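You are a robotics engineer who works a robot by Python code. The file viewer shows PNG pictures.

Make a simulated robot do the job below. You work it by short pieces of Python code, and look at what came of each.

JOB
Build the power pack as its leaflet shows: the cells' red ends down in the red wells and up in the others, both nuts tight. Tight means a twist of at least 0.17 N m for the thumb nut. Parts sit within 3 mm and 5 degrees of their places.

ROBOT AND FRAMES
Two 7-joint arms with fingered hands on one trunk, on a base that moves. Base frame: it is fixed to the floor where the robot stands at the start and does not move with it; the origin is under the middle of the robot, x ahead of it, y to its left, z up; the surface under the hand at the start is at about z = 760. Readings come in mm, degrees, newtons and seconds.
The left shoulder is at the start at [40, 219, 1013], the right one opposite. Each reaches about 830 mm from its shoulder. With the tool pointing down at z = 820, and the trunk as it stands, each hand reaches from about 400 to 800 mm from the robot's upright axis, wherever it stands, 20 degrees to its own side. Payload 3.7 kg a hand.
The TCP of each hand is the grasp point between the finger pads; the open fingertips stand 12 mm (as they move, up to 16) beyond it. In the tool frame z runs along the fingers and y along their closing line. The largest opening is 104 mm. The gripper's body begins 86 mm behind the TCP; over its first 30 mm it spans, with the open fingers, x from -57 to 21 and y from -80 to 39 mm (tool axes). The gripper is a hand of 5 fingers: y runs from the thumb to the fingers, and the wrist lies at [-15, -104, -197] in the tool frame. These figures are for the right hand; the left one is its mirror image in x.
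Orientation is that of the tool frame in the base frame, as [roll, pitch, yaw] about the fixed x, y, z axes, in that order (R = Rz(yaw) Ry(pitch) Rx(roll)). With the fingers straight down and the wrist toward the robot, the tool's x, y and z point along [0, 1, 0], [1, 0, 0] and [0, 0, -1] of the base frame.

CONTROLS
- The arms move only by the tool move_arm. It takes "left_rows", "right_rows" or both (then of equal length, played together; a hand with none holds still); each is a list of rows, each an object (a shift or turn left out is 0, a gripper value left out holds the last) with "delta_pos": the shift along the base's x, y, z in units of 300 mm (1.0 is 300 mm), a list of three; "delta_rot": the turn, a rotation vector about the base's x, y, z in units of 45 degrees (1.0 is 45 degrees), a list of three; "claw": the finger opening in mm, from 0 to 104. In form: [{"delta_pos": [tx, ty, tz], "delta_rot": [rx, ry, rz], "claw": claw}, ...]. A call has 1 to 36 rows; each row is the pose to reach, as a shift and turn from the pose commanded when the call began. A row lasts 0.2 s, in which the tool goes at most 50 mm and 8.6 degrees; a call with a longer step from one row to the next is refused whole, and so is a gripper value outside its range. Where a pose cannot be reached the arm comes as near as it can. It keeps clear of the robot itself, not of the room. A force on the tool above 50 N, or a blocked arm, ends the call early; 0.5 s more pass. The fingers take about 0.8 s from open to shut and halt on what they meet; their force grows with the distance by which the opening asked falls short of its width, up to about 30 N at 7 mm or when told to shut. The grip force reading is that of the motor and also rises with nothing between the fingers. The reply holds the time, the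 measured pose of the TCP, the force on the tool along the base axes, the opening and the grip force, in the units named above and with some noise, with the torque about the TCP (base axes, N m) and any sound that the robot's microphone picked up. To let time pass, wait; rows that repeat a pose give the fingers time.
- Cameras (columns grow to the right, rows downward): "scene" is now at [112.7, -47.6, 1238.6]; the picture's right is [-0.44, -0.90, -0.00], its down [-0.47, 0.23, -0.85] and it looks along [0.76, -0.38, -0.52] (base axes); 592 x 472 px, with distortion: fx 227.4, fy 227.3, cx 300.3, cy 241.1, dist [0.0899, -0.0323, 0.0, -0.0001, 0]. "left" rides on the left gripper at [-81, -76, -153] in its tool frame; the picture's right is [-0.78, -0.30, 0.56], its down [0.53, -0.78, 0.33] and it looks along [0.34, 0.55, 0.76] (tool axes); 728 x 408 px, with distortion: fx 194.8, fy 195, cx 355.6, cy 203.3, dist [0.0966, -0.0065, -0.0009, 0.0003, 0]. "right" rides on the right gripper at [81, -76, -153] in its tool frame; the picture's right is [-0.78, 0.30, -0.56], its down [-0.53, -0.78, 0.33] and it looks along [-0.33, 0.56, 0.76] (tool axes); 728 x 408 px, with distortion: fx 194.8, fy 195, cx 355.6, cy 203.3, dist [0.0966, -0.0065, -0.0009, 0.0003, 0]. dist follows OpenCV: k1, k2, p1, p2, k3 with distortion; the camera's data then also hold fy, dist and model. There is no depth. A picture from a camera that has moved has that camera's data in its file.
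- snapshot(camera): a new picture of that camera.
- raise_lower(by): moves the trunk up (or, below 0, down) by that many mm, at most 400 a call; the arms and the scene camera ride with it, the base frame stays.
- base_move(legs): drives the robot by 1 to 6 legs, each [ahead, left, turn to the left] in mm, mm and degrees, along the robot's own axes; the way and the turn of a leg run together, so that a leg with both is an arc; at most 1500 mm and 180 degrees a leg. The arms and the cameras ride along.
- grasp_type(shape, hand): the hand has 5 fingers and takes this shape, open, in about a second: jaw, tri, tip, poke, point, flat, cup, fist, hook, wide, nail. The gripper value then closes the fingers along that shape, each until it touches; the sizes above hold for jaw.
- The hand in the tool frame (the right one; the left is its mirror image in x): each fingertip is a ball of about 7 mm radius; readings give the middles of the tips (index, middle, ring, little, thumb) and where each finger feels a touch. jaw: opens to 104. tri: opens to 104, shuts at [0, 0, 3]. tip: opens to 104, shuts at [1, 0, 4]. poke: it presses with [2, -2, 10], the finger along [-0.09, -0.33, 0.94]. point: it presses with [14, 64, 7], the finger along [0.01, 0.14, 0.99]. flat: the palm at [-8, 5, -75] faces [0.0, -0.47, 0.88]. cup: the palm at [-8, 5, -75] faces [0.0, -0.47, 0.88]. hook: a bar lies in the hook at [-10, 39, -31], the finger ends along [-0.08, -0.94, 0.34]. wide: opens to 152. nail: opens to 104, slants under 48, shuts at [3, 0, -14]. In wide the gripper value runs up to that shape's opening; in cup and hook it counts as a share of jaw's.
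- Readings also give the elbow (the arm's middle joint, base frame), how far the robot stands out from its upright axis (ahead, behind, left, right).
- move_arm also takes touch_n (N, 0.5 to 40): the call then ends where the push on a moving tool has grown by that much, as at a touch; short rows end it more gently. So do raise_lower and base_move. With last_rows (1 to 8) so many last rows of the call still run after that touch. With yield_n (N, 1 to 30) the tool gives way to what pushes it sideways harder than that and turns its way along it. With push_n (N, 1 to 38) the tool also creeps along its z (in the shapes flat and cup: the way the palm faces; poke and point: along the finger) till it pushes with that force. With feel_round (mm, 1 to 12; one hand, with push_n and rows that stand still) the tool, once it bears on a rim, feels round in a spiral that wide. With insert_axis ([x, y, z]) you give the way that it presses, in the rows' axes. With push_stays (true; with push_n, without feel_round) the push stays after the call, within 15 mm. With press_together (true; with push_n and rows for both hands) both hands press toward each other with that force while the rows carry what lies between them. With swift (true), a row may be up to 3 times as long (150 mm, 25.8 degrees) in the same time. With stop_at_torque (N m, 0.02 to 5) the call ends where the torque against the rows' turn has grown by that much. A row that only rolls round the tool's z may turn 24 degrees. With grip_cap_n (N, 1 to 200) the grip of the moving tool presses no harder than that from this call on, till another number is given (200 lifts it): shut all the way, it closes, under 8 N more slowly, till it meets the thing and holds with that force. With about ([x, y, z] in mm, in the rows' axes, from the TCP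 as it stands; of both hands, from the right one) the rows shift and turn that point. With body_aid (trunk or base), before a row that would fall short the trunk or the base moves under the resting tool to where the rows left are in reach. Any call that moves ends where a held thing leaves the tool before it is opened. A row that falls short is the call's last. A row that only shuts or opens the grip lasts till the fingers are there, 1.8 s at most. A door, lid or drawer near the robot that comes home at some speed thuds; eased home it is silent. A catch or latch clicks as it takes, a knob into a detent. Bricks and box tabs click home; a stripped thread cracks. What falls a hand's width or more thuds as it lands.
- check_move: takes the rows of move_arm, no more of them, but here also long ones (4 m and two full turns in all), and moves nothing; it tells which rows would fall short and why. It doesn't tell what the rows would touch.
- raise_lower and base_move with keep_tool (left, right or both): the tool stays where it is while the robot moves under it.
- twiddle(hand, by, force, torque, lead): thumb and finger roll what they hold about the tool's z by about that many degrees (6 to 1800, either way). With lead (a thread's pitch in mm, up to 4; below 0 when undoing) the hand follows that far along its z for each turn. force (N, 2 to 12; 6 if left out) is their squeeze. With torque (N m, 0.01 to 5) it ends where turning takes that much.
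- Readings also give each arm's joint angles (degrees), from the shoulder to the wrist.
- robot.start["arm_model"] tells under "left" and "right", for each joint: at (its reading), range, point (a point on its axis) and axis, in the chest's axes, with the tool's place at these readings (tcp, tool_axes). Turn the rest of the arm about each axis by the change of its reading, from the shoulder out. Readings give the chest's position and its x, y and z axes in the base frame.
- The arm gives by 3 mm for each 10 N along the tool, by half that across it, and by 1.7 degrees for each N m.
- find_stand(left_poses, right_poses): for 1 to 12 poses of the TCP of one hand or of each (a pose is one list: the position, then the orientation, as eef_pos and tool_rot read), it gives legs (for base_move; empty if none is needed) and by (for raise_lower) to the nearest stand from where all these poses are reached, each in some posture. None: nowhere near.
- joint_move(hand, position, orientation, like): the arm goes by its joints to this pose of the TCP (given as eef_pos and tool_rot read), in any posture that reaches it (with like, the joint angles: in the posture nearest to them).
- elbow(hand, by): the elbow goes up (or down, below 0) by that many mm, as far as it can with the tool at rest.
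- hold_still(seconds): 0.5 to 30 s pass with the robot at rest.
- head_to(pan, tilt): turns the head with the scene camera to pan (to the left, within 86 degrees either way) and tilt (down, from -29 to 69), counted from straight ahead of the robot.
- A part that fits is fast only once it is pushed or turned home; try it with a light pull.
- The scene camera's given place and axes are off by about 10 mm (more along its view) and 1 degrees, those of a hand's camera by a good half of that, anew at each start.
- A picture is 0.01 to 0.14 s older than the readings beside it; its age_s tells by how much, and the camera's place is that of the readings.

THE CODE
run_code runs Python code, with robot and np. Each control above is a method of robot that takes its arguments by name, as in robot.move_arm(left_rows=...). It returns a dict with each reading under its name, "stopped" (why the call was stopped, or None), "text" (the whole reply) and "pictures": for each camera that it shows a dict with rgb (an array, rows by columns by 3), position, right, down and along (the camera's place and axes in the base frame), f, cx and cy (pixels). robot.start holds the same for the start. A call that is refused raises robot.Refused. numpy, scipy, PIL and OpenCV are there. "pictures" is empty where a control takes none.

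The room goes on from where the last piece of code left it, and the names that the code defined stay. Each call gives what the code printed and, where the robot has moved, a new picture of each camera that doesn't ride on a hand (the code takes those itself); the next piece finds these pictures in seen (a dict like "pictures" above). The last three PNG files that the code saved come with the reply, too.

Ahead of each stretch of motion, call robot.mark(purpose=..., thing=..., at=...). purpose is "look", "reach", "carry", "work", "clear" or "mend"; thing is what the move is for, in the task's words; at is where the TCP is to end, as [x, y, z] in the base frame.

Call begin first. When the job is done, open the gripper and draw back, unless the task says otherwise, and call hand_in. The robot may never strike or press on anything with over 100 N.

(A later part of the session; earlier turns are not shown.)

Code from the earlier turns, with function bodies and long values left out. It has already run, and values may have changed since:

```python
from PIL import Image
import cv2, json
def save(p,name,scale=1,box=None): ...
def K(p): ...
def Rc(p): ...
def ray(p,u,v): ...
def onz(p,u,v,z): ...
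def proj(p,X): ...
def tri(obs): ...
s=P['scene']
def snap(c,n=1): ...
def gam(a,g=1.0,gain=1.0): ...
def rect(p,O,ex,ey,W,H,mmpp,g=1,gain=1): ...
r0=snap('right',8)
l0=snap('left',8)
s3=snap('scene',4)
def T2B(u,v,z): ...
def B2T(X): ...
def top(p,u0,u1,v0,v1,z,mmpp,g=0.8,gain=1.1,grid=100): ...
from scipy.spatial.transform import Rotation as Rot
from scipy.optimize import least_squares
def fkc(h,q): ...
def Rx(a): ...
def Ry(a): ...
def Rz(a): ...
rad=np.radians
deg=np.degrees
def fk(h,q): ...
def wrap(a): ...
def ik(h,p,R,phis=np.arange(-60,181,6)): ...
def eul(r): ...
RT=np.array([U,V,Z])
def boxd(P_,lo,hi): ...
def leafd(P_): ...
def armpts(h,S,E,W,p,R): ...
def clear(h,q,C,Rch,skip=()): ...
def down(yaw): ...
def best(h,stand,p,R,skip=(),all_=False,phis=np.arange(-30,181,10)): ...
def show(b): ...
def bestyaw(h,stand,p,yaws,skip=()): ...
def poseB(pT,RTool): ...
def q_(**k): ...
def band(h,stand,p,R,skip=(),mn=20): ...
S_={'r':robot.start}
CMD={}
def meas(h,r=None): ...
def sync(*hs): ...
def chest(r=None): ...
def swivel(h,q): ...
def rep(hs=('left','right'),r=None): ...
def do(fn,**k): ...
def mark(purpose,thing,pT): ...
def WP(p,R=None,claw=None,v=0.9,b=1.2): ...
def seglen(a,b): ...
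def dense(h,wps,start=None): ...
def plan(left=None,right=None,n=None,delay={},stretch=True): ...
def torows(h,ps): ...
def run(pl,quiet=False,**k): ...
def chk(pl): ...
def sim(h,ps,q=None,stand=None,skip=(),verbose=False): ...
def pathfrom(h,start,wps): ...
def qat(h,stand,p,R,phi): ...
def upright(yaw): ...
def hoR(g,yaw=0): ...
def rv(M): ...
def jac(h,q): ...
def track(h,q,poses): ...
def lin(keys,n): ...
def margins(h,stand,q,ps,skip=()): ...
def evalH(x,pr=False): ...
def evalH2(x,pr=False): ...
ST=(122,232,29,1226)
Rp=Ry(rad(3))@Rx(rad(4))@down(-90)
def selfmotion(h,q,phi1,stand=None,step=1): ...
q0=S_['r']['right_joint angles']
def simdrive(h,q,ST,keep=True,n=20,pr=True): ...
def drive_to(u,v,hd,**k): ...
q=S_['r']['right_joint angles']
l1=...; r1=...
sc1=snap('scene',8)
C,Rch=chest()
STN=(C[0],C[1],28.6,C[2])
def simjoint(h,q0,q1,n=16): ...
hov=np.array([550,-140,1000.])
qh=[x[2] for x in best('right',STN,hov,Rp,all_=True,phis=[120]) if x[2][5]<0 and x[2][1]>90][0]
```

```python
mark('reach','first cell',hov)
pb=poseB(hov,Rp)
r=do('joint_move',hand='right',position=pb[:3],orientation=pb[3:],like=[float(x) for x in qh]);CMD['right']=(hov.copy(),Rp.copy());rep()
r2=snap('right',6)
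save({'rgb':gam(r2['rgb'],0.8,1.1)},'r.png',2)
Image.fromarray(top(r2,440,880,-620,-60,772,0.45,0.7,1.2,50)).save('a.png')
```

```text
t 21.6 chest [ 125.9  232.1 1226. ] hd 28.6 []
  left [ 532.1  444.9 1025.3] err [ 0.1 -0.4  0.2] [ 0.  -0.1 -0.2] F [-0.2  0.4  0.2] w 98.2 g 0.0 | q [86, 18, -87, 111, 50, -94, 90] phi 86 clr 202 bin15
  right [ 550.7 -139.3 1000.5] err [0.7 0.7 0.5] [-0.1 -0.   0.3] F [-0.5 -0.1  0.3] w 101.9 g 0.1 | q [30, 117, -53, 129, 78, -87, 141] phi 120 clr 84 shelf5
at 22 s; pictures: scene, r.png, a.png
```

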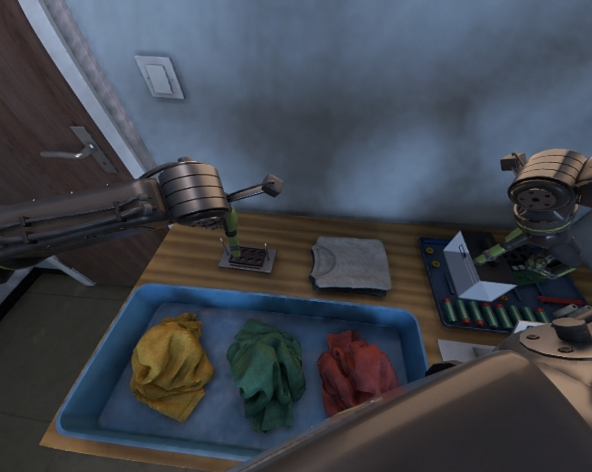

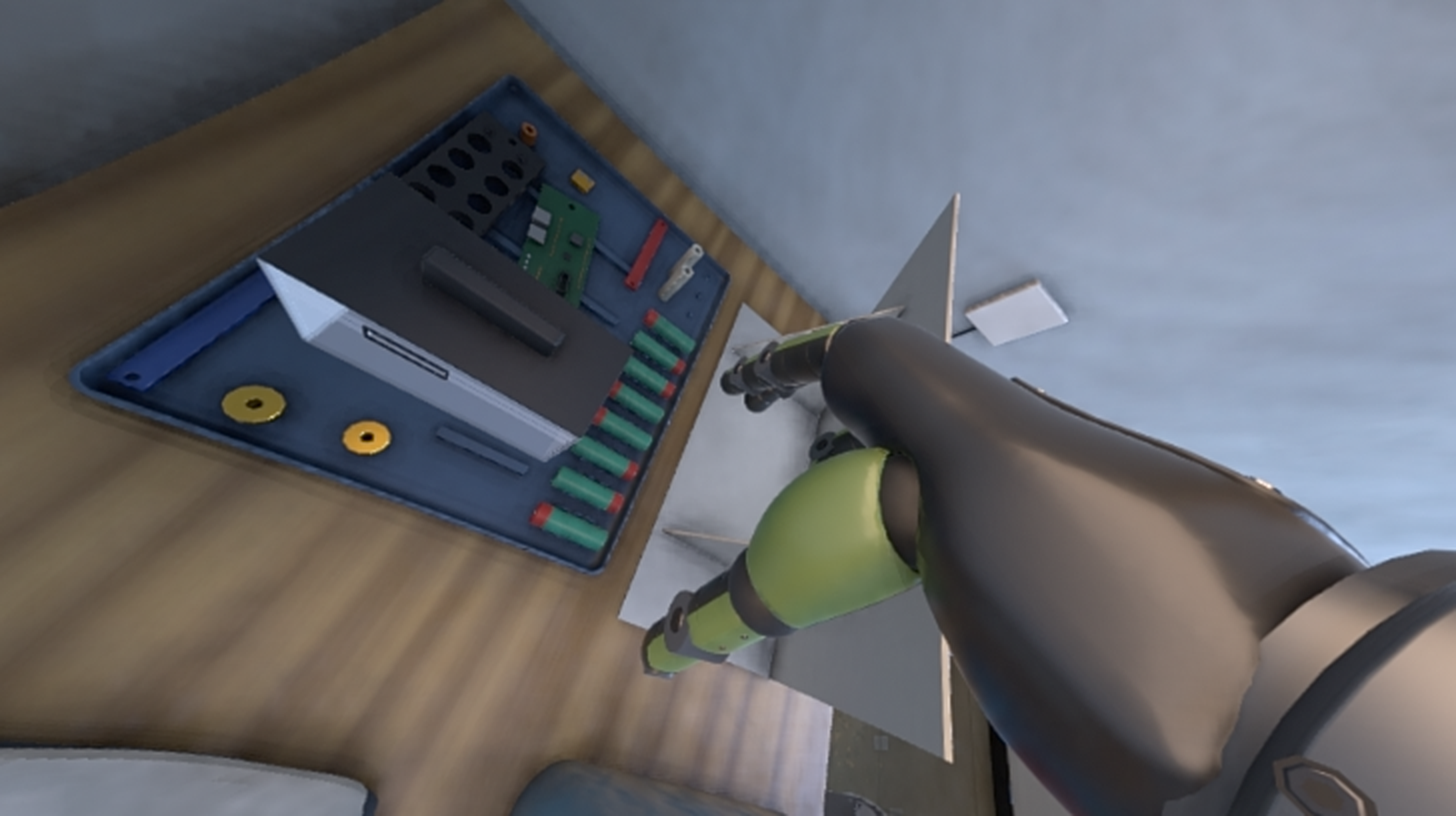

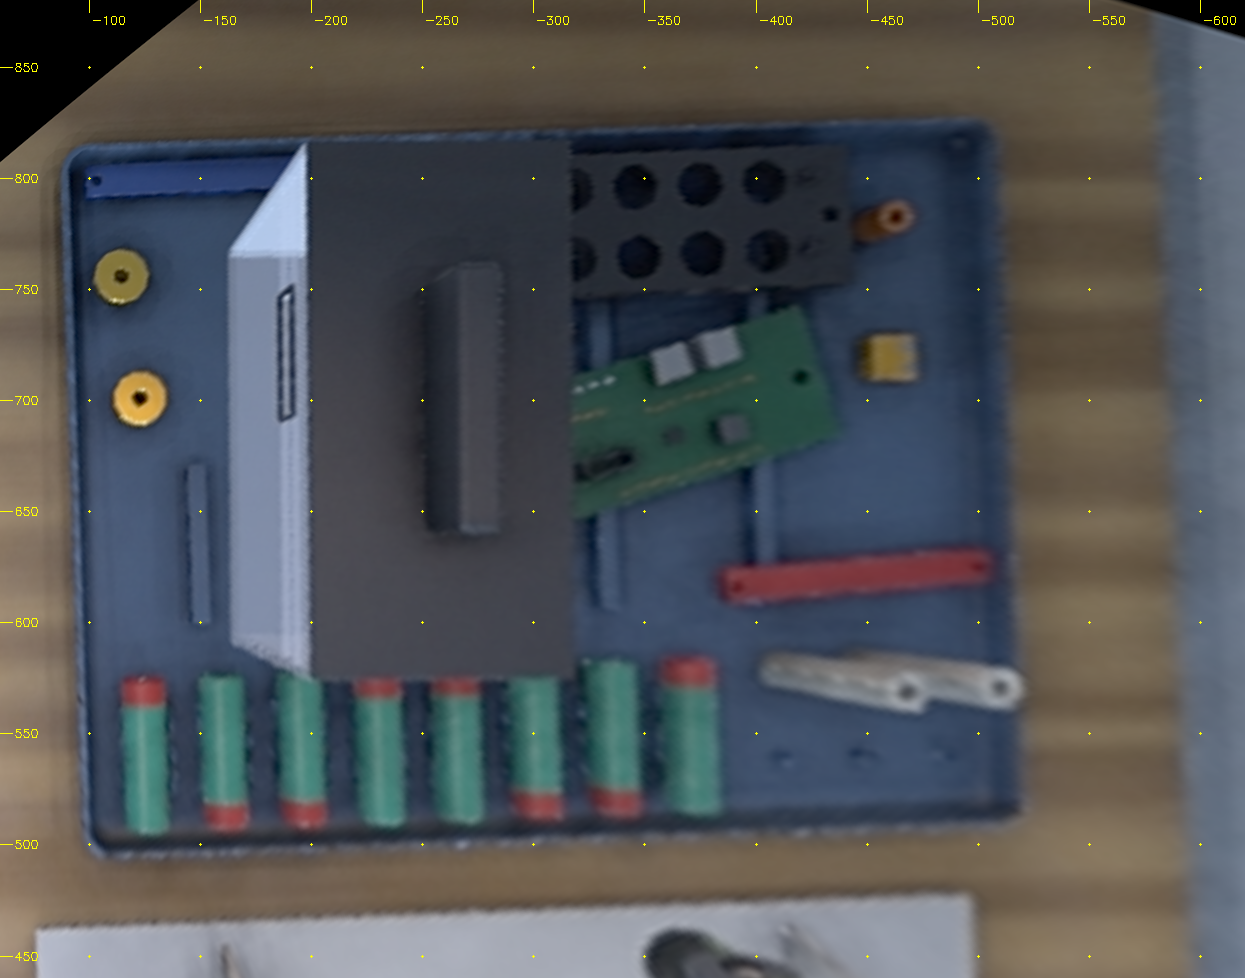

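```python
PIC={'r0':r0,'r1':r1,'r2':r2,'l0':l0,'l1':l1,'s0':s,'s1':sc1,'s3':s3}
CAMOF=lambda n:{'r':'right','l':'left','s':'scene'}[n[0]]
CAL={c:np.zeros(6) for c in ('left','right','scene')}
def cal(n,x=None):
    p=PIC[n];x=CAL[CAMOF(n)] if x is None else x;R=Rot.from_matrix(Rc(p).T).as_matrix()
    R2=R@Rot.from_rotvec(rad(x[3:])).as_matrix();q=dict(p)
    q['position']=np.array(p['position'])+R@x[:3];q['right'],q['down'],q['along']=R2.T;return q
def pj(n,XT): return proj(cal(n),np.atleast_2d(XT)@RT)
def pz(n,u,v,z): return B2T(onz(cal(n),u,v,z))
def crop(n,c,hs=20,zoom=8,g=0.75,gain=1.15,marks=(),polys=(),label=None,hy=None):
    hy=hy or hs;p=PIC[n];x0=int(round(c[0]))-hs;y0=int(round(c[1]))-hy
    M=np.array([[zoom,0,(-x0+0.5)*zoom-0.5],[0,zoom,(-y0+0.5)*zoom-0.5]],float)
    im=cv2.warpAffine(np.asarray(p['rgb'],np.float32),M,(2*hs*zoom,2*hy*zoom),flags=cv2.INTER_CUBIC);im=gam(im,g,gain).astype(np.uint8).copy()
    f=lambda u,v:(int(round((M[0,0]*u+M[0,2])*16)),int(round((M[1,1]*v+M[1,2])*16)))
    st_=5 if hs<=15 else 10 if hs<=70 else 20
    for x in range(-(-x0//st_)*st_,x0+2*hs,st_): a=f(x,0)[0]//16;cv2.line(im,(a,0),(a,7),(255,255,0),1);cv2.putText(im,str(x),(a-12,18),0,0.36,(255,255,0),1)
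    for y in range(-(-y0//st_)*st_,y0+2*hy,st_): a=f(0,y)[1]//16;cv2.line(im,(0,a),(7,a),(255,255,0),1);cv2.putText(im,str(y),(8,a+4),0,0.36,(255,255,0),1)
    for m in marks:
        a=f(*m);cv2.line(im,(a[0]-80,a[1]),(a[0]+80,a[1]),(0,255,255),1,16,4);cv2.line(im,(a[0],a[1]-80),(a[0],a[1]+80),(0,255,255),1,16,4)
    for P_ in polys: cv2.polylines(im,[np.array([f(*m) for m in P_],np.int32)],False,(0,255,255),1,16,4)
    cv2.putText(im,label or n,(4,im.shape[0]-6),0,0.45,(255,255,255),1);im[:,-1]=255;im[-1]=255
    return im
def sheet(ims,name,cols=4):
    H=max(i.shape[0] for i in ims);W=max(i.shape[1] for i in ims);rows=-(-len(ims)//cols);out=np.zeros((rows*H,min(cols,len(ims))*W,3),np.uint8)
    for k,i in enumerate(ims): out[k//cols*H:k//cols*H+i.shape[0],k%cols*W:k%cols*W+i.shape[1]]=i
    Image.fromarray(out).save(name)
def ring(c,r_,ax=(0,0,1),n=40):
    ax=np.array(ax,float);ax/=np.linalg.norm(ax);e1=np.cross(ax,[1,0.1,0.05]);e1/=np.linalg.norm(e1);e2=np.cross(ax,e1);t=np.linspace(0,2*np.pi,n)
    return np.array(c)+r_*(np.outer(np.cos(t),e1)+np.outer(np.sin(t),e2))
def ball(n,c,r_=7): return pj(n,ring(c,r_,np.array(c)-B2T(cal(n)['position'])))
def tips(h,r=None):
    r=r or S_['r'];p,R=meas(h,r);return p+np.array(r[h+'_fingertips'])@R.T
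def blob(n,c,rad_=3,sign=-1,ch=None,it=5):
    a=np.asarray(PIC[n]['rgb'],float);a=a.mean(2) if ch is None else a@np.array(ch,float);c=np.array(c,float)
    for i in range(it):
        x0,y0=int(c[0])-int(rad_)-2,int(c[1])-int(rad_)-2;w=sign*a[y0:y0+2*int(rad_)+6,x0:x0+2*int(rad_)+6]
        Y,X=np.mgrid[y0:y0+w.shape[0],x0:x0+w.shape[1]];m=np.clip(rad_+0.5-np.hypot(X-c[0],Y-c[1]),0,1)
        lo_=np.percentile(w[m>0.3],35);ww=np.clip(w-lo_,0,None)*m;c=np.array([(ww*X).sum(),(ww*Y).sum()])/ww.sum()
    return c
OBS={}
h2=lambda a,k=2:((a[0]+.5)/k-.5,(a[1]+.5)/k-.5)
for nm,d in {'nutA':{'r2':(254,403),'r0':(685,348),'l0':(1281,86)},'nutB':{'r2':(367,437),'r0':(666,367),'l0':(1334,130)},'spA':{'r0':(691,493)},'spB':{'r2':(528,130)},'pcbR':{'r2':(572,206),'r1':(848,780)},'blueL':{'r2':(131,378),'l0':(1230,66)}}.items():
    for n,a in d.items(): OBS[nm,n]=blob(n,h2(a),2.5 if n!='r2' else 3.5)
ims=[crop(n,c,12,10,marks=[c],label=nm+' '+n) for (nm,n),c in OBS.items()]
sheet(ims,'a.png',6)
T_r=tips('right');T_l=tips('left')
sheet([crop('r2',pj('r2',T_r[0])[0],25,10,polys=[ball('r2',t) for t in T_r[:2]]),crop('r2',pj('r2',T_r[4])[0],25,10,polys=[ball('r2',T_r[4])]),crop('l1',pj('l1',T_l[0])[0],25,10,polys=[ball('l1',T_l[0])]),crop('l1',pj('l1',T_l[4])[0],25,10,polys=[ball('l1',T_l[4])])],'b.png',2)
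sheet([crop('l1',(412,214),55,10,hy=35),crop('r1',(176,62),62,9,hy=64)],'c.png',1)
```

```text
at 22 s; pictures: a.png, b.png
```

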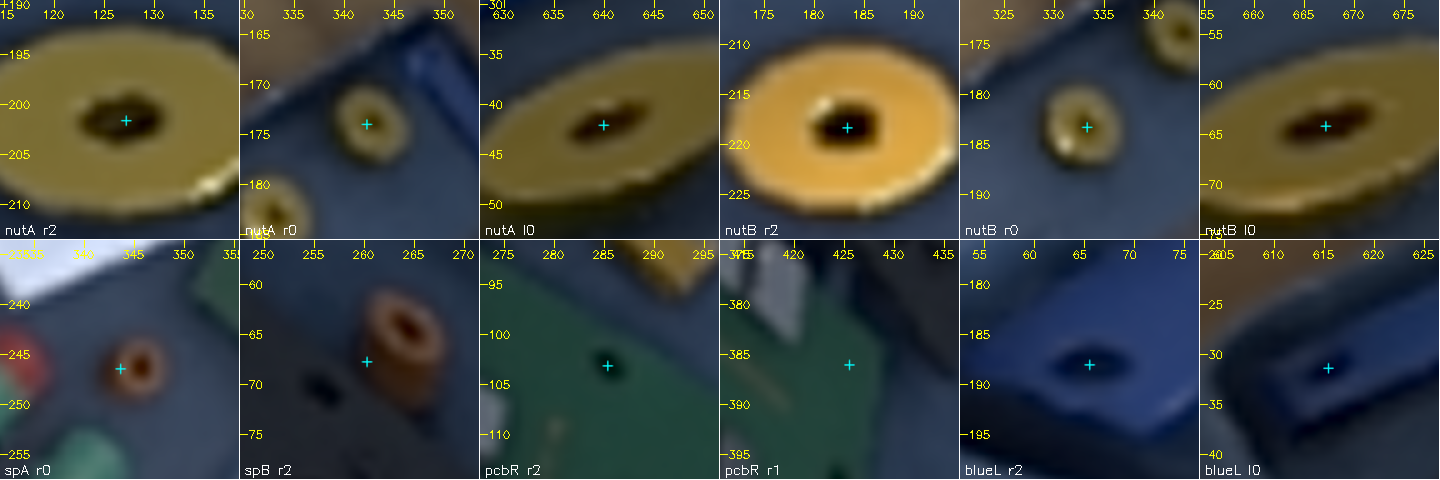

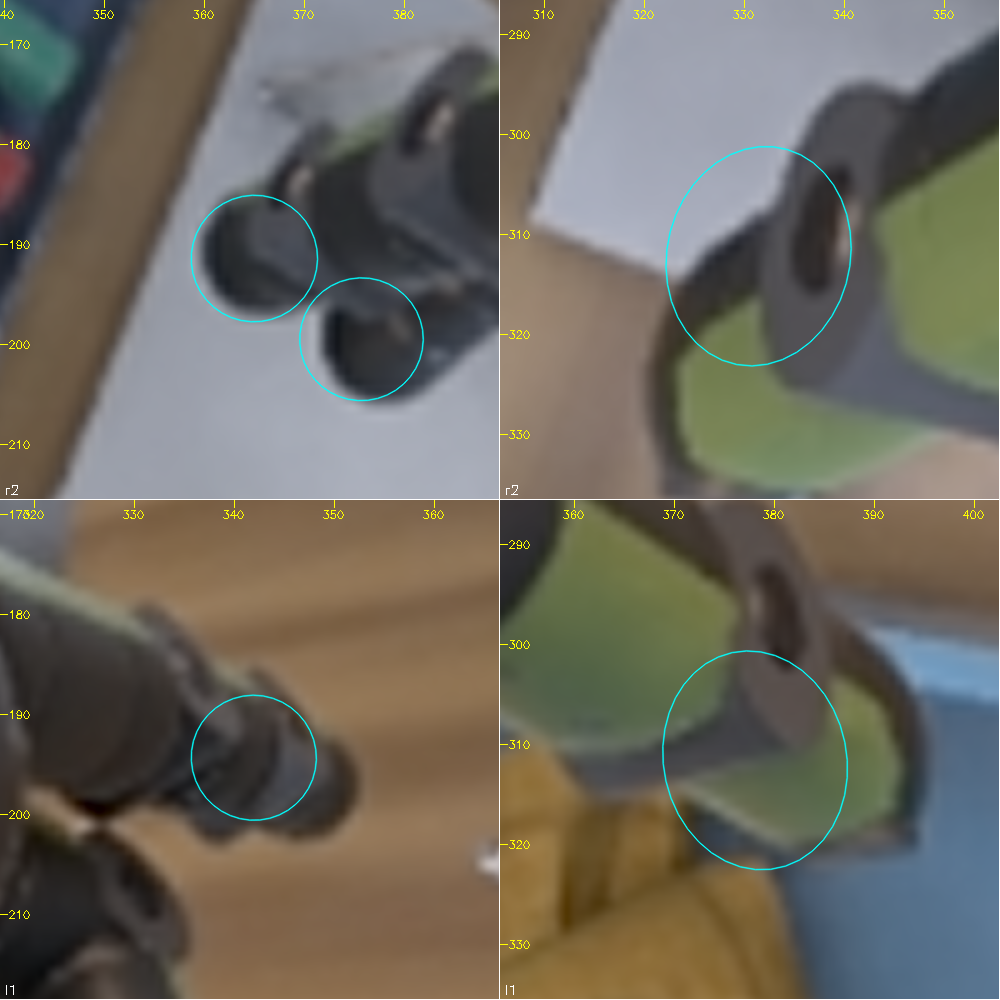

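View /workdir/runs/start0/c.png

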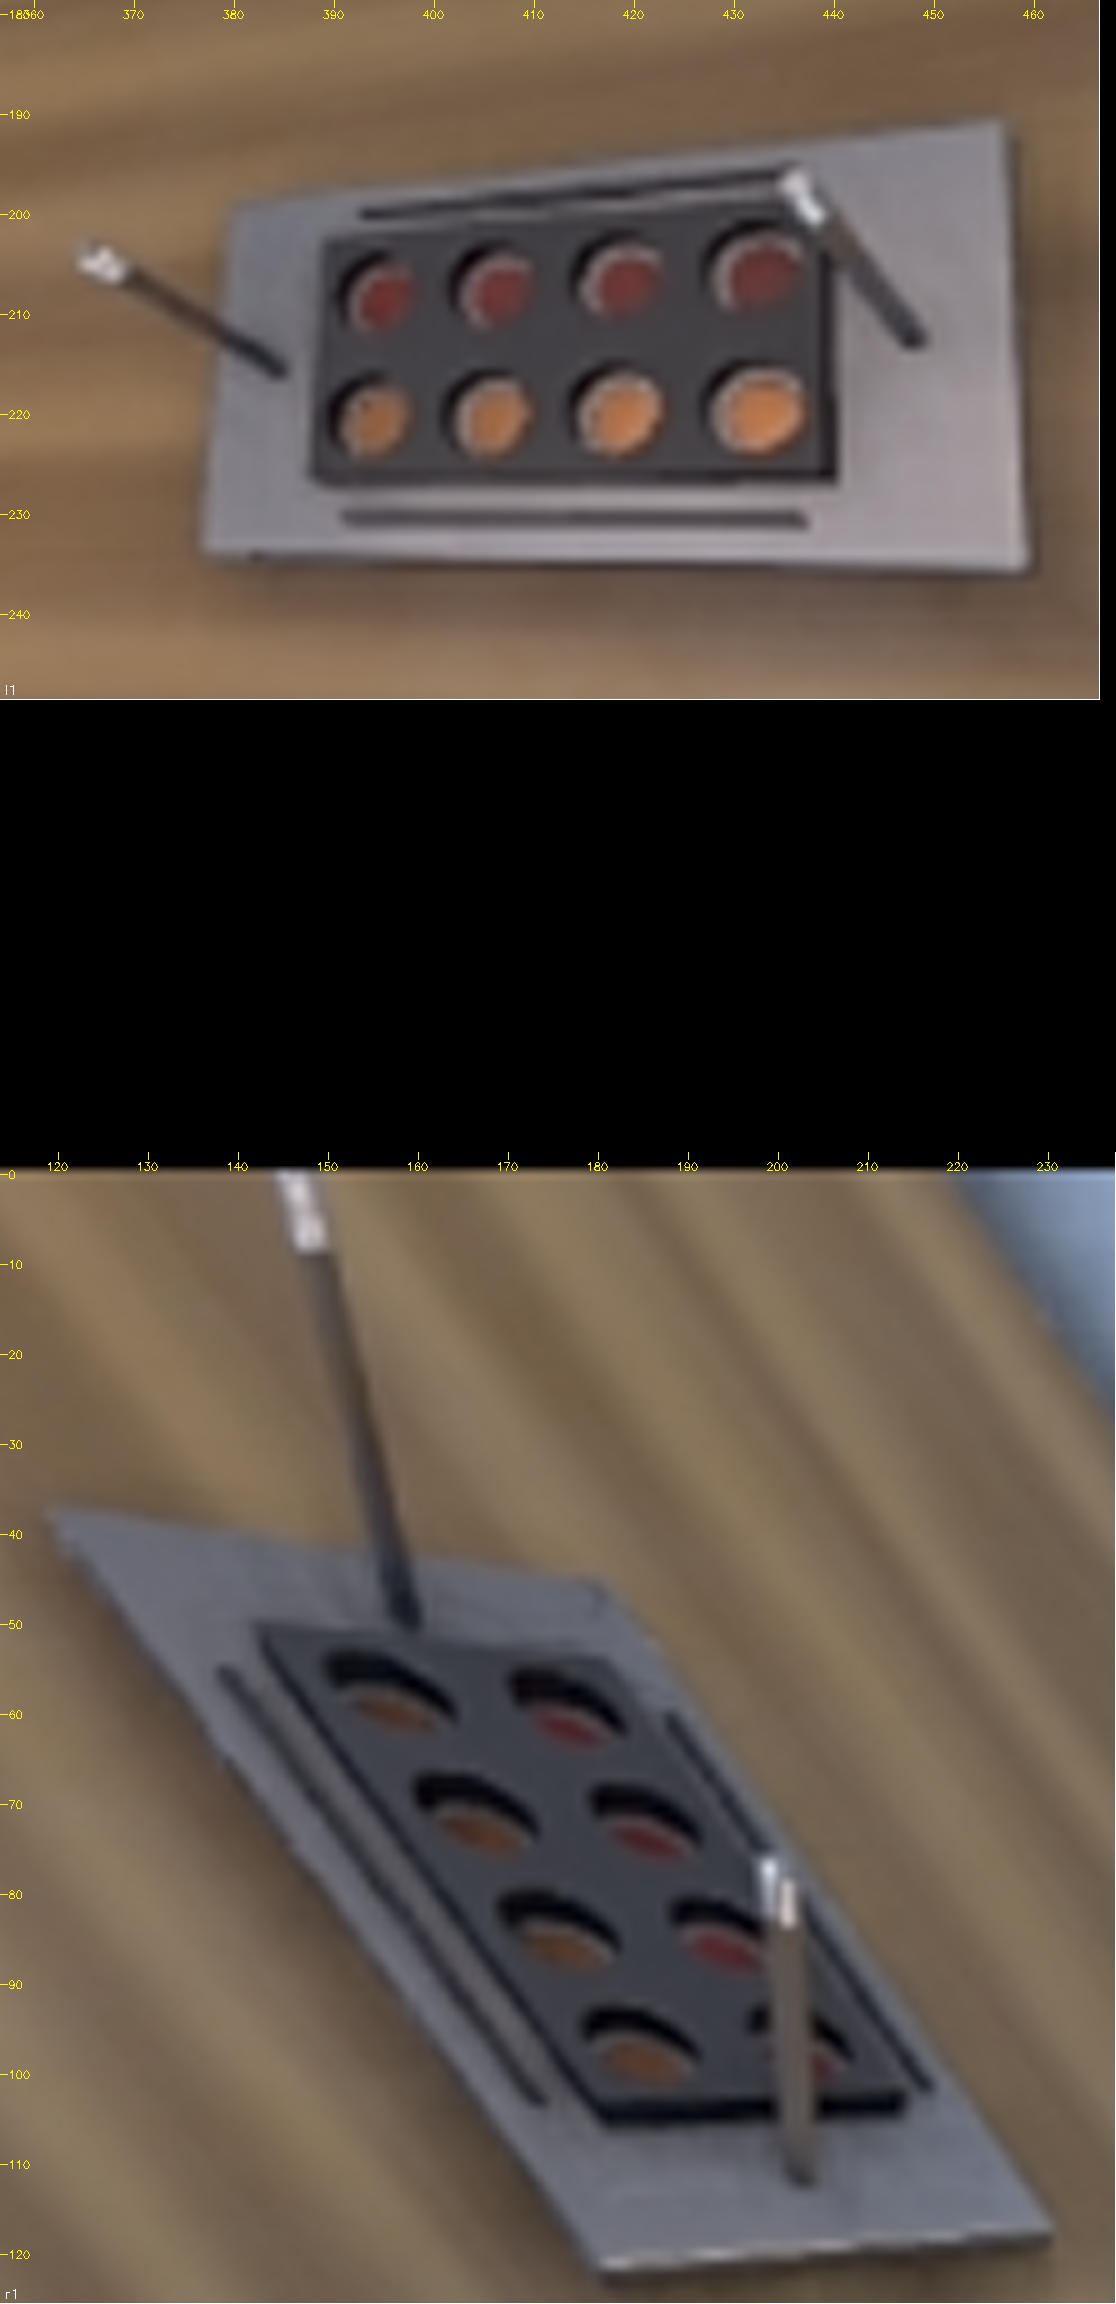

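```python
for k in [('spA','r0'),('spB','r2'),('pcbR','r1'),('pcbR','r2')]: OBS.pop(k)
OBS['nutA','r2']=np.array([126.6,201.6]);OBS['blueL','l0']=np.array([615.6,31.3])
OBS['pcbR','r2']=np.array([285.6,103.2]);OBS['pcbR','r1']=np.array([424.3,397.0]);OBS['spB','r2']=np.array([264.2,64.6])
for nm,a,b in [('pBL',(379.85,199.05),(180.6,44.9)),('pBR',(456.95,190.55),(230.6,116.9)),('pFR',(459.35,235.65),(180.2,121.0)),('pFL',(376.65,233.85),(118.6,36.8)),('postRf',(448.15,212.75),(202.7,111.3)),('postRt',(435.95,196.65),(199.7,76.4)),('bFL',(387.55,225.55),(141.7,49.8)),('bBL',(389.05,202.65),(180.9,53.8))]:
    OBS[nm,'l1']=np.array(a);OBS[nm,'r1']=np.array(b)
G={'cvNL':(583,-172,872),'cvNR':(583,-260,872),'cvFL':(757,-170,872),'foot':(462,-82,762),'leafTL':(411,-88,1030),'cvbNL':(583,-172,764)}
ims=[]
for nm,X in G.items():
    for n in ('r0','r1','r2','l0'):
        c=pj(n,X)[0]
        if 3<c[0]<725 and 3<c[1]<405: ims.append(crop(n,c,14,10,marks=[c],label=nm+' '+n))
sheet(ims,'a.png',5)
```

```text
at 22 s; pictures: a.png
```

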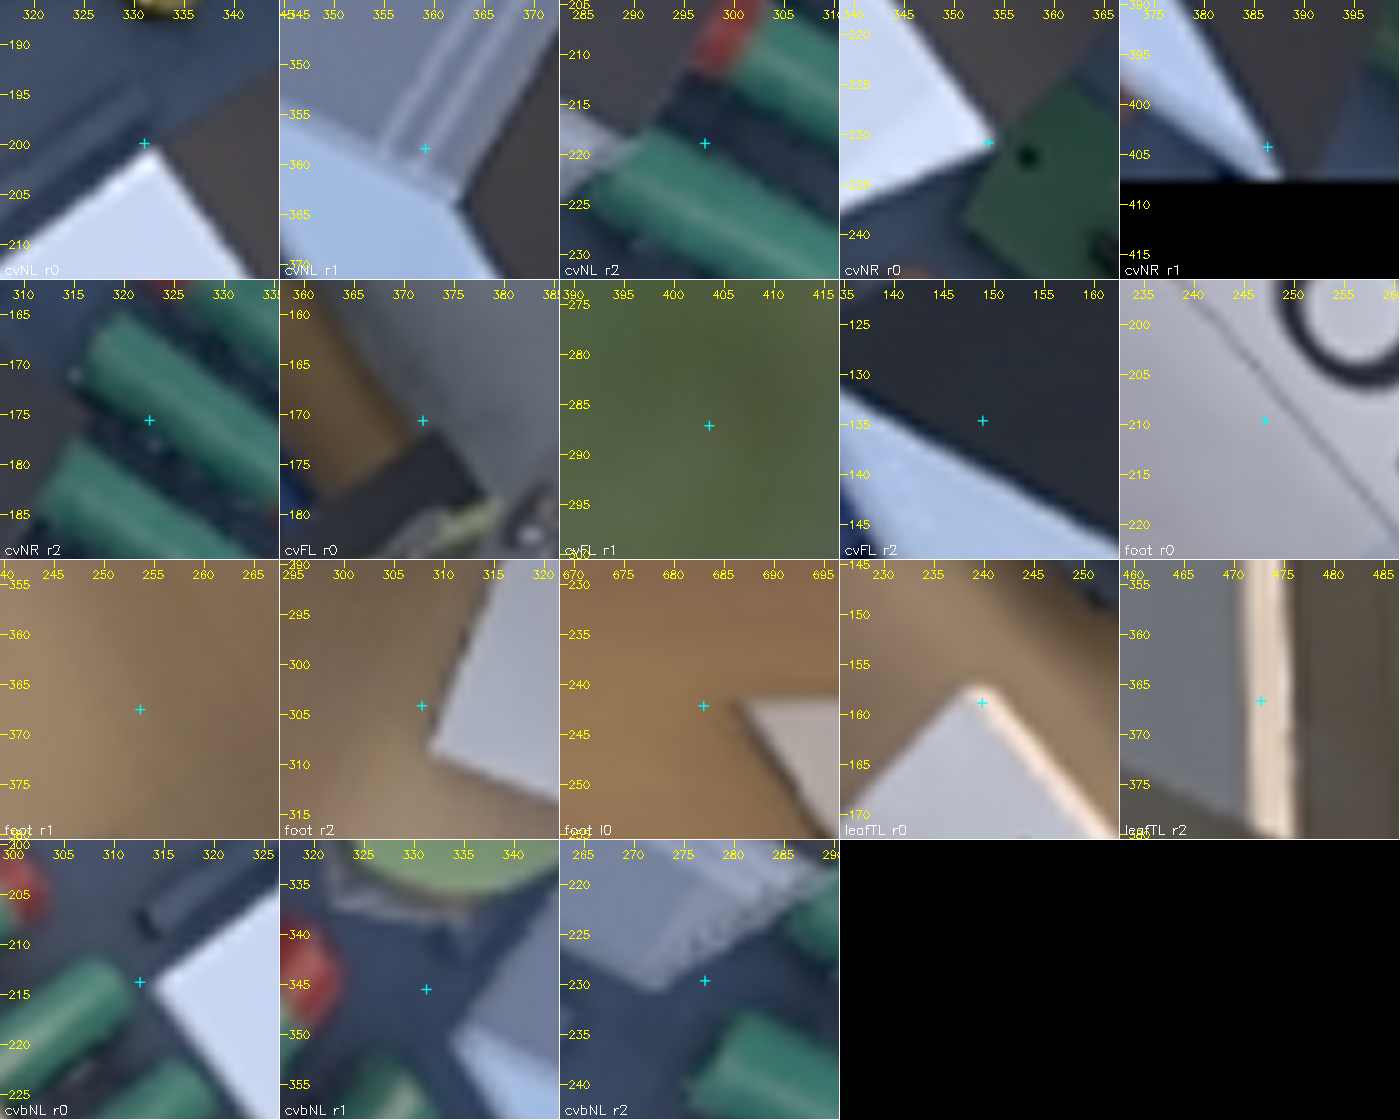

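```python
for k,v in {('cvNL','r0'):(331.9,200.3),('cvNL','r1'):(362.4,364.0),('cvNL','r2'):(291.0,218.3),('cvNR','r0'):(354.2,231.2),('cvNR','r2'):(315,171),('cvFL','r0'):(373.6,171.1),('cvFL','r2'):(128.3,128.8),('foot','r2'):(308.6,308.8),('foot','l0'):(686.7,241.7),('foot','r1'):(250.3,382.7),('leafTL','r0'):(239.4,157.0),('leafTL','r2'):(473.7,380.3),('cvbNL','r0'):(313.9,214.3),('cvbNL','r1'):(334.1,350.1),('cvbNL','r2'):(272.1,230.8)}.items(): OBS[k]=np.array(v)
FIX=[('r2',T_r[0],(366.0,191.0),1.5),('r2',T_r[1],(377.5,200),1.5),('r2',T_r[4],(332,324),4),('l1',T_l[0],(346.5,196),1.5),('l1',T_l[4],(384.5,312),4)]
PTS={}
def BA(pr=True):
    names=sorted({k[0] for k in OBS if sum(j[0]==k[0] for j in OBS)>1})
    X0=[B2T(tri([(cal(n),*OBS[nm,n]) for a,n in OBS if a==nm])[0]) for nm in names]
    keys=[k for k in OBS if k[0] in names];pics=sorted({k[1] for k in keys}|{f[0] for f in FIX})
    def res(x):
        cc={'left':x[:6],'right':x[6:12],'scene':x[12:18]};X=x[18:].reshape(-1,3);cp={n:cal(n,cc[CAMOF(n)]) for n in pics};out=[]
        for nm,n in keys: out+=list((proj(cp[n],X[names.index(nm)]@RT)[0]-OBS[nm,n])/0.5)
        for n,XT,uv,sg in FIX: out+=list((proj(cp[n],XT@RT)[0]-uv)/sg)
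        return np.r_[out,x[:18]/np.array([5,5,7,.7,.7,.7]*2+[10,10,12,1,1,1])]
    o=least_squares(res,np.r_[CAL['left'],CAL['right'],CAL['scene'],np.ravel(X0)],loss='soft_l1');x=o.x
    CAL['left'],CAL['right'],CAL['scene']=x[:6],x[6:12],x[12:18];sd=np.sqrt(np.diag(np.linalg.inv(o.jac.T@o.jac)))
    for i,c in enumerate(('left','right','scene')): print(c,np.round(x[6*i:6*i+6],2).tolist(),'sd',np.round(sd[6*i:6*i+6],2).tolist())
    rs=res(x)
    for i,nm in enumerate(names):
        PTS[nm]=x[18+3*i:21+3*i]
        if pr: print(nm,PTS[nm],sd[18+3*i:21+3*i],{n:np.round(rs[2*j:2*j+2]*.5,1).tolist() for j,(a,n) in enumerate(keys) if a==nm})
    print('fix',rs[2*len(keys):-18])
BA()
```

```text
left [-4.06, -4.08, -6.36, -0.53, -0.03, 0.11] sd [2.48, 2.15, 3.19, 0.38, 0.44, 0.26]
right [-1.89, -0.56, 12.73, 0.43, 0.23, 0.2] sd [1.46, 0.97, 2.03, 0.2, 0.27, 0.14]
scene [0.0, 0.0, -0.0, 0.0, 0.0, -0.0] sd [10.0, 10.0, 12.0, 1.0, 1.0, 1.0]
bBL [665.7 533.3 783.5] [3.1 4.8 6.2] {'l1': [-0.0, -0.3], 'r1': [-0.2, 0.1]}
bFL [608.1 534.  783. ] [2.6 4.9 6.1] {'l1': [-0.0, 0.4], 'r1': [0.2, -0.1]}
blueL [ 791.7 -111.8  772.8] [2.4 1.1 5. ] {'r2': [-0.0, 0.0], 'l0': [0.0, 0.0]}
cvFL [ 762.  -170.4  871.8] [1.5 1.5 3.8] {'r0': [-0.7, -0.1], 'r2': [0.0, -0.1]}
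cvNL [ 589.6 -172.9  871.5] [0.8 1.  2.6] {'r0': [0.5, 0.3], 'r1': [0.1, 0.1], 'r2': [-0.2, 0.5]}
cvNR [ 595.4 -262.3  868.6] [1.2 1.3 2.8] {'r0': [2.3, 0.2], 'r2': [-0.1, 0.5]}
cvbNL [ 589.2 -171.9  769.1] [0.9 1.  3.5] {'r0': [-0.1, -0.3], 'r1': [-0.1, 0.5], 'r2': [-0.3, -0.1]}
foot [461.1 -85.6 766.9] [0.7 0.8 3.3] {'r2': [0.1, 0.0], 'l0': [0.1, 0.1], 'r1': [-0.1, -1.0]}
leafTL [ 418.9  -86.4 1025.4] [1.  0.7 1.7] {'r0': [-0.1, -0.2], 'r2': [0.0, -0.1]}
nutA [ 748.1 -121.9  778.7] [1.5 1.  4.4] {'r2': [0.0, 0.0], 'r0': [0.6, -0.1], 'l0': [-0.0, 0.1]}
nutB [ 695.6 -130.3  778.8] [1.1 1.  3.9] {'r2': [0.2, -0.2], 'r0': [-0.0, -0.3], 'l0': [-0.1, -0.0]}
pBL [680.6 563.2 775.6] [3.6 5.8 6.8] {'l1': [-0.0, -0.1], 'r1': [-0.1, 0.0]}
pBR [680.6 392.  772.7] [2.1 1.9 4.7] {'l1': [-0.0, -0.2], 'r1': [-0.2, 0.1]}
pFL [592.  566.9 772.1] [2.6 6.1 6.9] {'l1': [-0.0, 0.1], 'r1': [0.0, -0.0]}
pFR [589.2 392.5 773.7] [1.6 2.  4.5] {'l1': [0.0, -0.2], 'r1': [-0.2, 0.1]}
pcbR [ 704.5 -414.4  780.8] [2.2 5.8 7.1] {'r2': [-0.1, 0.0], 'r1': [0.1, 0.1]}
postRf [635.  408.9 774.7] [2.  2.2 4.7] {'l1': [0.0, -0.5], 'r1': [-0.3, 0.2]}
postRt [635.2 410.5 863.1] [1.9 2.  3.9] {'l1': [0.0, 0.2], 'r1': [0.2, -0.1]}
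fix [ 0.3  1.1  0.2  0.7 -0.2  0.4 -0.4  0.2 -0.5 -0.6]
at 22 s; pictures: none, as the robot has not moved
```

```python
def topn(n,u0,u1,v0,v1,z,mmpp,grid=10,g=0.75,gain=1.2,polys=()):
    im=top(cal(n),u0,u1,v0,v1,z,mmpp,g,gain,grid)
    cpos=B2T(cal(n)['position'])
    for P_ in polys:
        P_=np.array(P_,float);Q=cpos+(P_-cpos)*((z-cpos[2])/(P_[:,2:]-cpos[2]))
        cv2.polylines(im,[np.round(np.c_[(v1-Q[:,1])/mmpp,(u1-Q[:,0])/mmpp]*16).astype(np.int32)],False,(0,255,255),1,16,4)
    cv2.putText(im,'%s z%.0f'%(n,z),(4,im.shape[0]-6),0,0.45,(255,255,255),1)
    return im
sheet([topn(n,490,610,-410,-90,777,0.25,20) for n in ('r2','r0','r1')],'a.png',1)
pre=np.array([540,-168,850.])
pl=plan(right=[WP((543,-166,920),Rp,30),WP(pre,Rp,24)]);sim('right',pl['right'],skip=('cover','handle'));chk(pl)
```

```text
sim right 6 rows: clr 70 leaf11 @5 lim 16@0 err 0.0 dq 5 end [22, 102, -70, 118, 58, -72, 153] phi 131
6 rows; every row is in reach
at 22 s; pictures: scene, a.png
```

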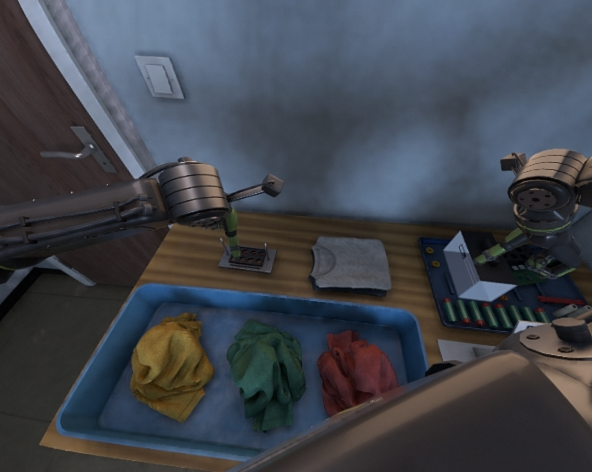

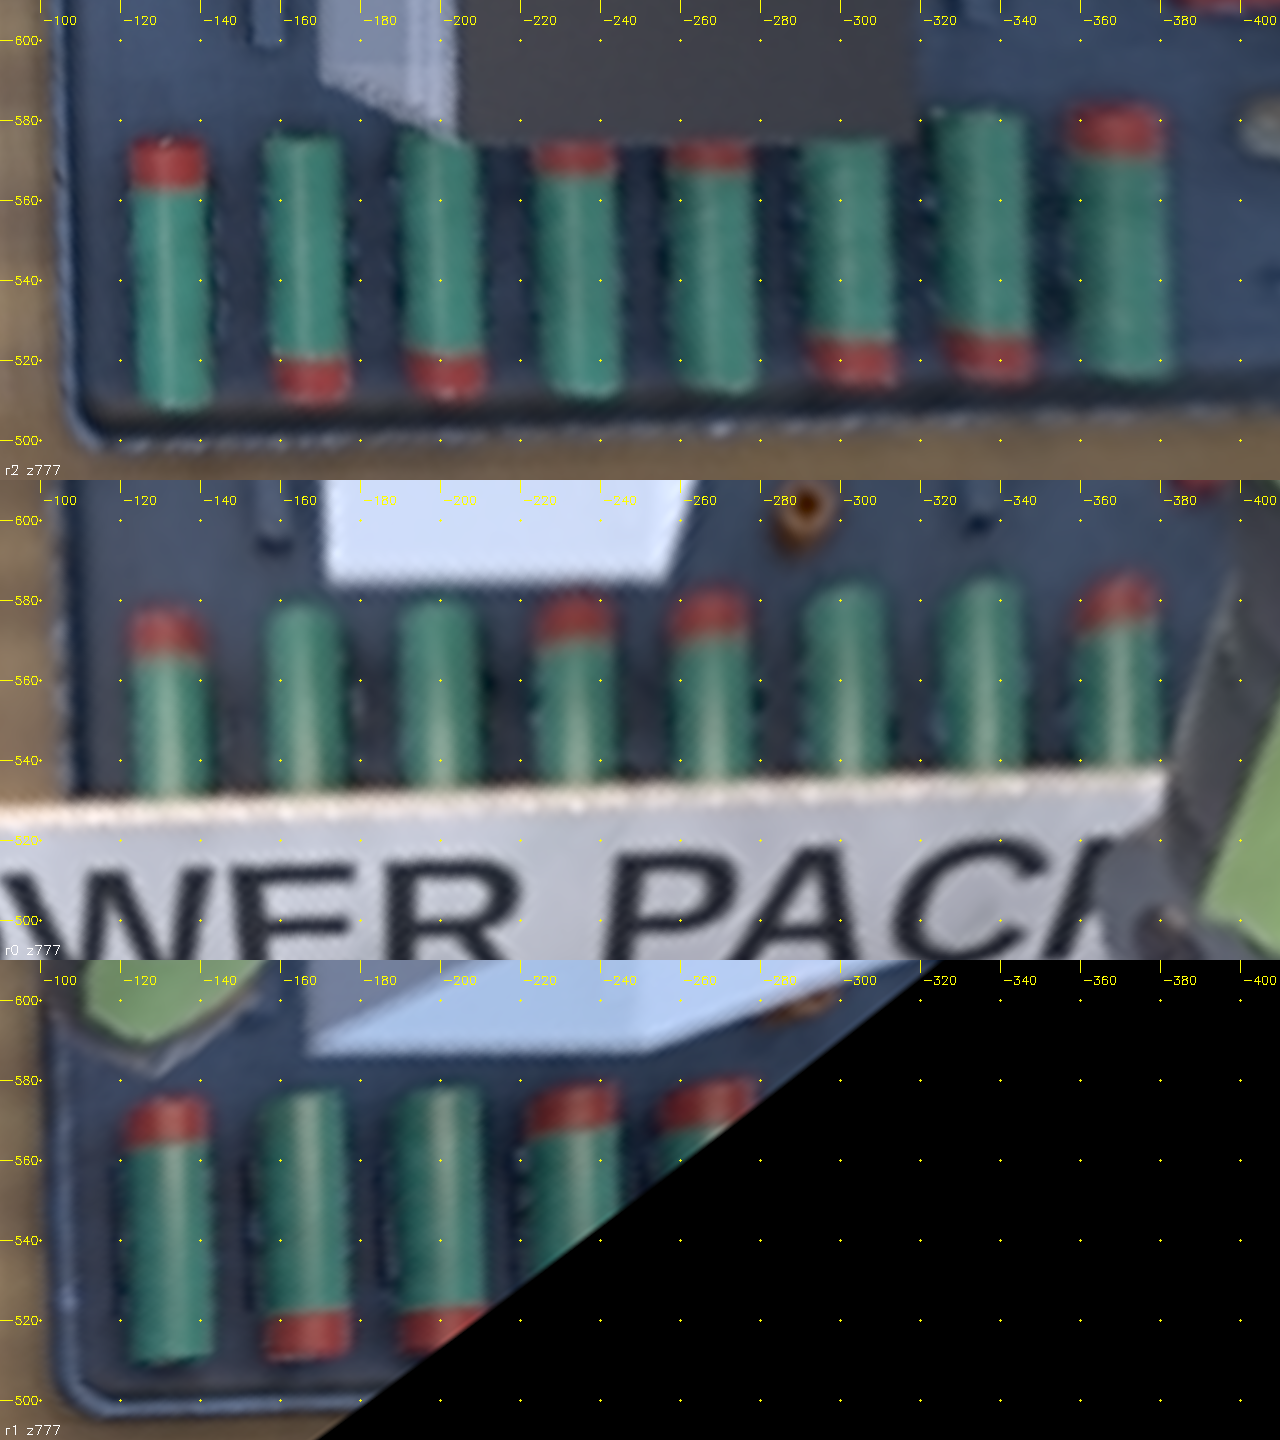

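```python
TY=1.7
def cellc(i): return np.array([543+1.0*(i-1),-133-33.95*(i-1),777.])
CA=Rz(rad(TY))@[1,0,0]
Rp=Rz(rad(TY))@Ry(rad(3))@down(-90)
pre=cellc(2)-CA*7+[0,0,45]
mark('reach','cell 1 of 4, red end down',cellc(2)-CA*7)
pl=plan(right=[WP(pre+[3,0,80],Rp,30),WP(pre,Rp,22,v=0.6)]);sim('right',pl['right'],skip=('cover','handle'))
r=run(pl);print(r['right_fingertips'])
def shot(n,k=5):
    PIC[n]=snap(CAMOF(n),k);PIC[n]['read']=S_['r'];return PIC[n]
shot('r3');shot('s5')
T_=tips('right')
sheet([crop('r3',pj('r3',pre-[0,0,25])[0],75,7,hy=55,polys=[ball('r3',t) for t in T_[[0,1,4]]])],'a.png',1)
sheet([topn('r3',490,610,-260,-90,777,0.15,10)],'b.png',1)
sheet([crop('s5',pj('s5',pre+[0,0,60])[0],90,6,hy=90)],'c.png',1)
```

```text
sim right 7 rows: clr 51 leaf10 @6 lim 15@0 err 0.0 dq 6 end [18, 96, -70, 116, 51, -76, 157] phi 131
t 24.1 chest [ 126.1  232.1 1226. ] hd 28.6 ["right joints allow a turn about the tool's z of: [40.0, -100.0]"]
  right [ 537.2 -166.   823.2] err [0.2 1.2 1.2] [ 0.4  0.2 -0.2] F [-1.4 -0.5 -0.7] w 20.4 g 0.0 | q [17, 96, -69, 116, 52, -76, 156] phi 130 clr 29 cover15
[[8.9, 18.4, 4.0], [-7.4, 18.1, 4.2], [-25.0, -7.0, -55.6], [-37.1, -7.9, -61.4], [0.2, -19.1, 2.6]]
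at 24 s; pictures: scene, a.png, b.png, c.png
```

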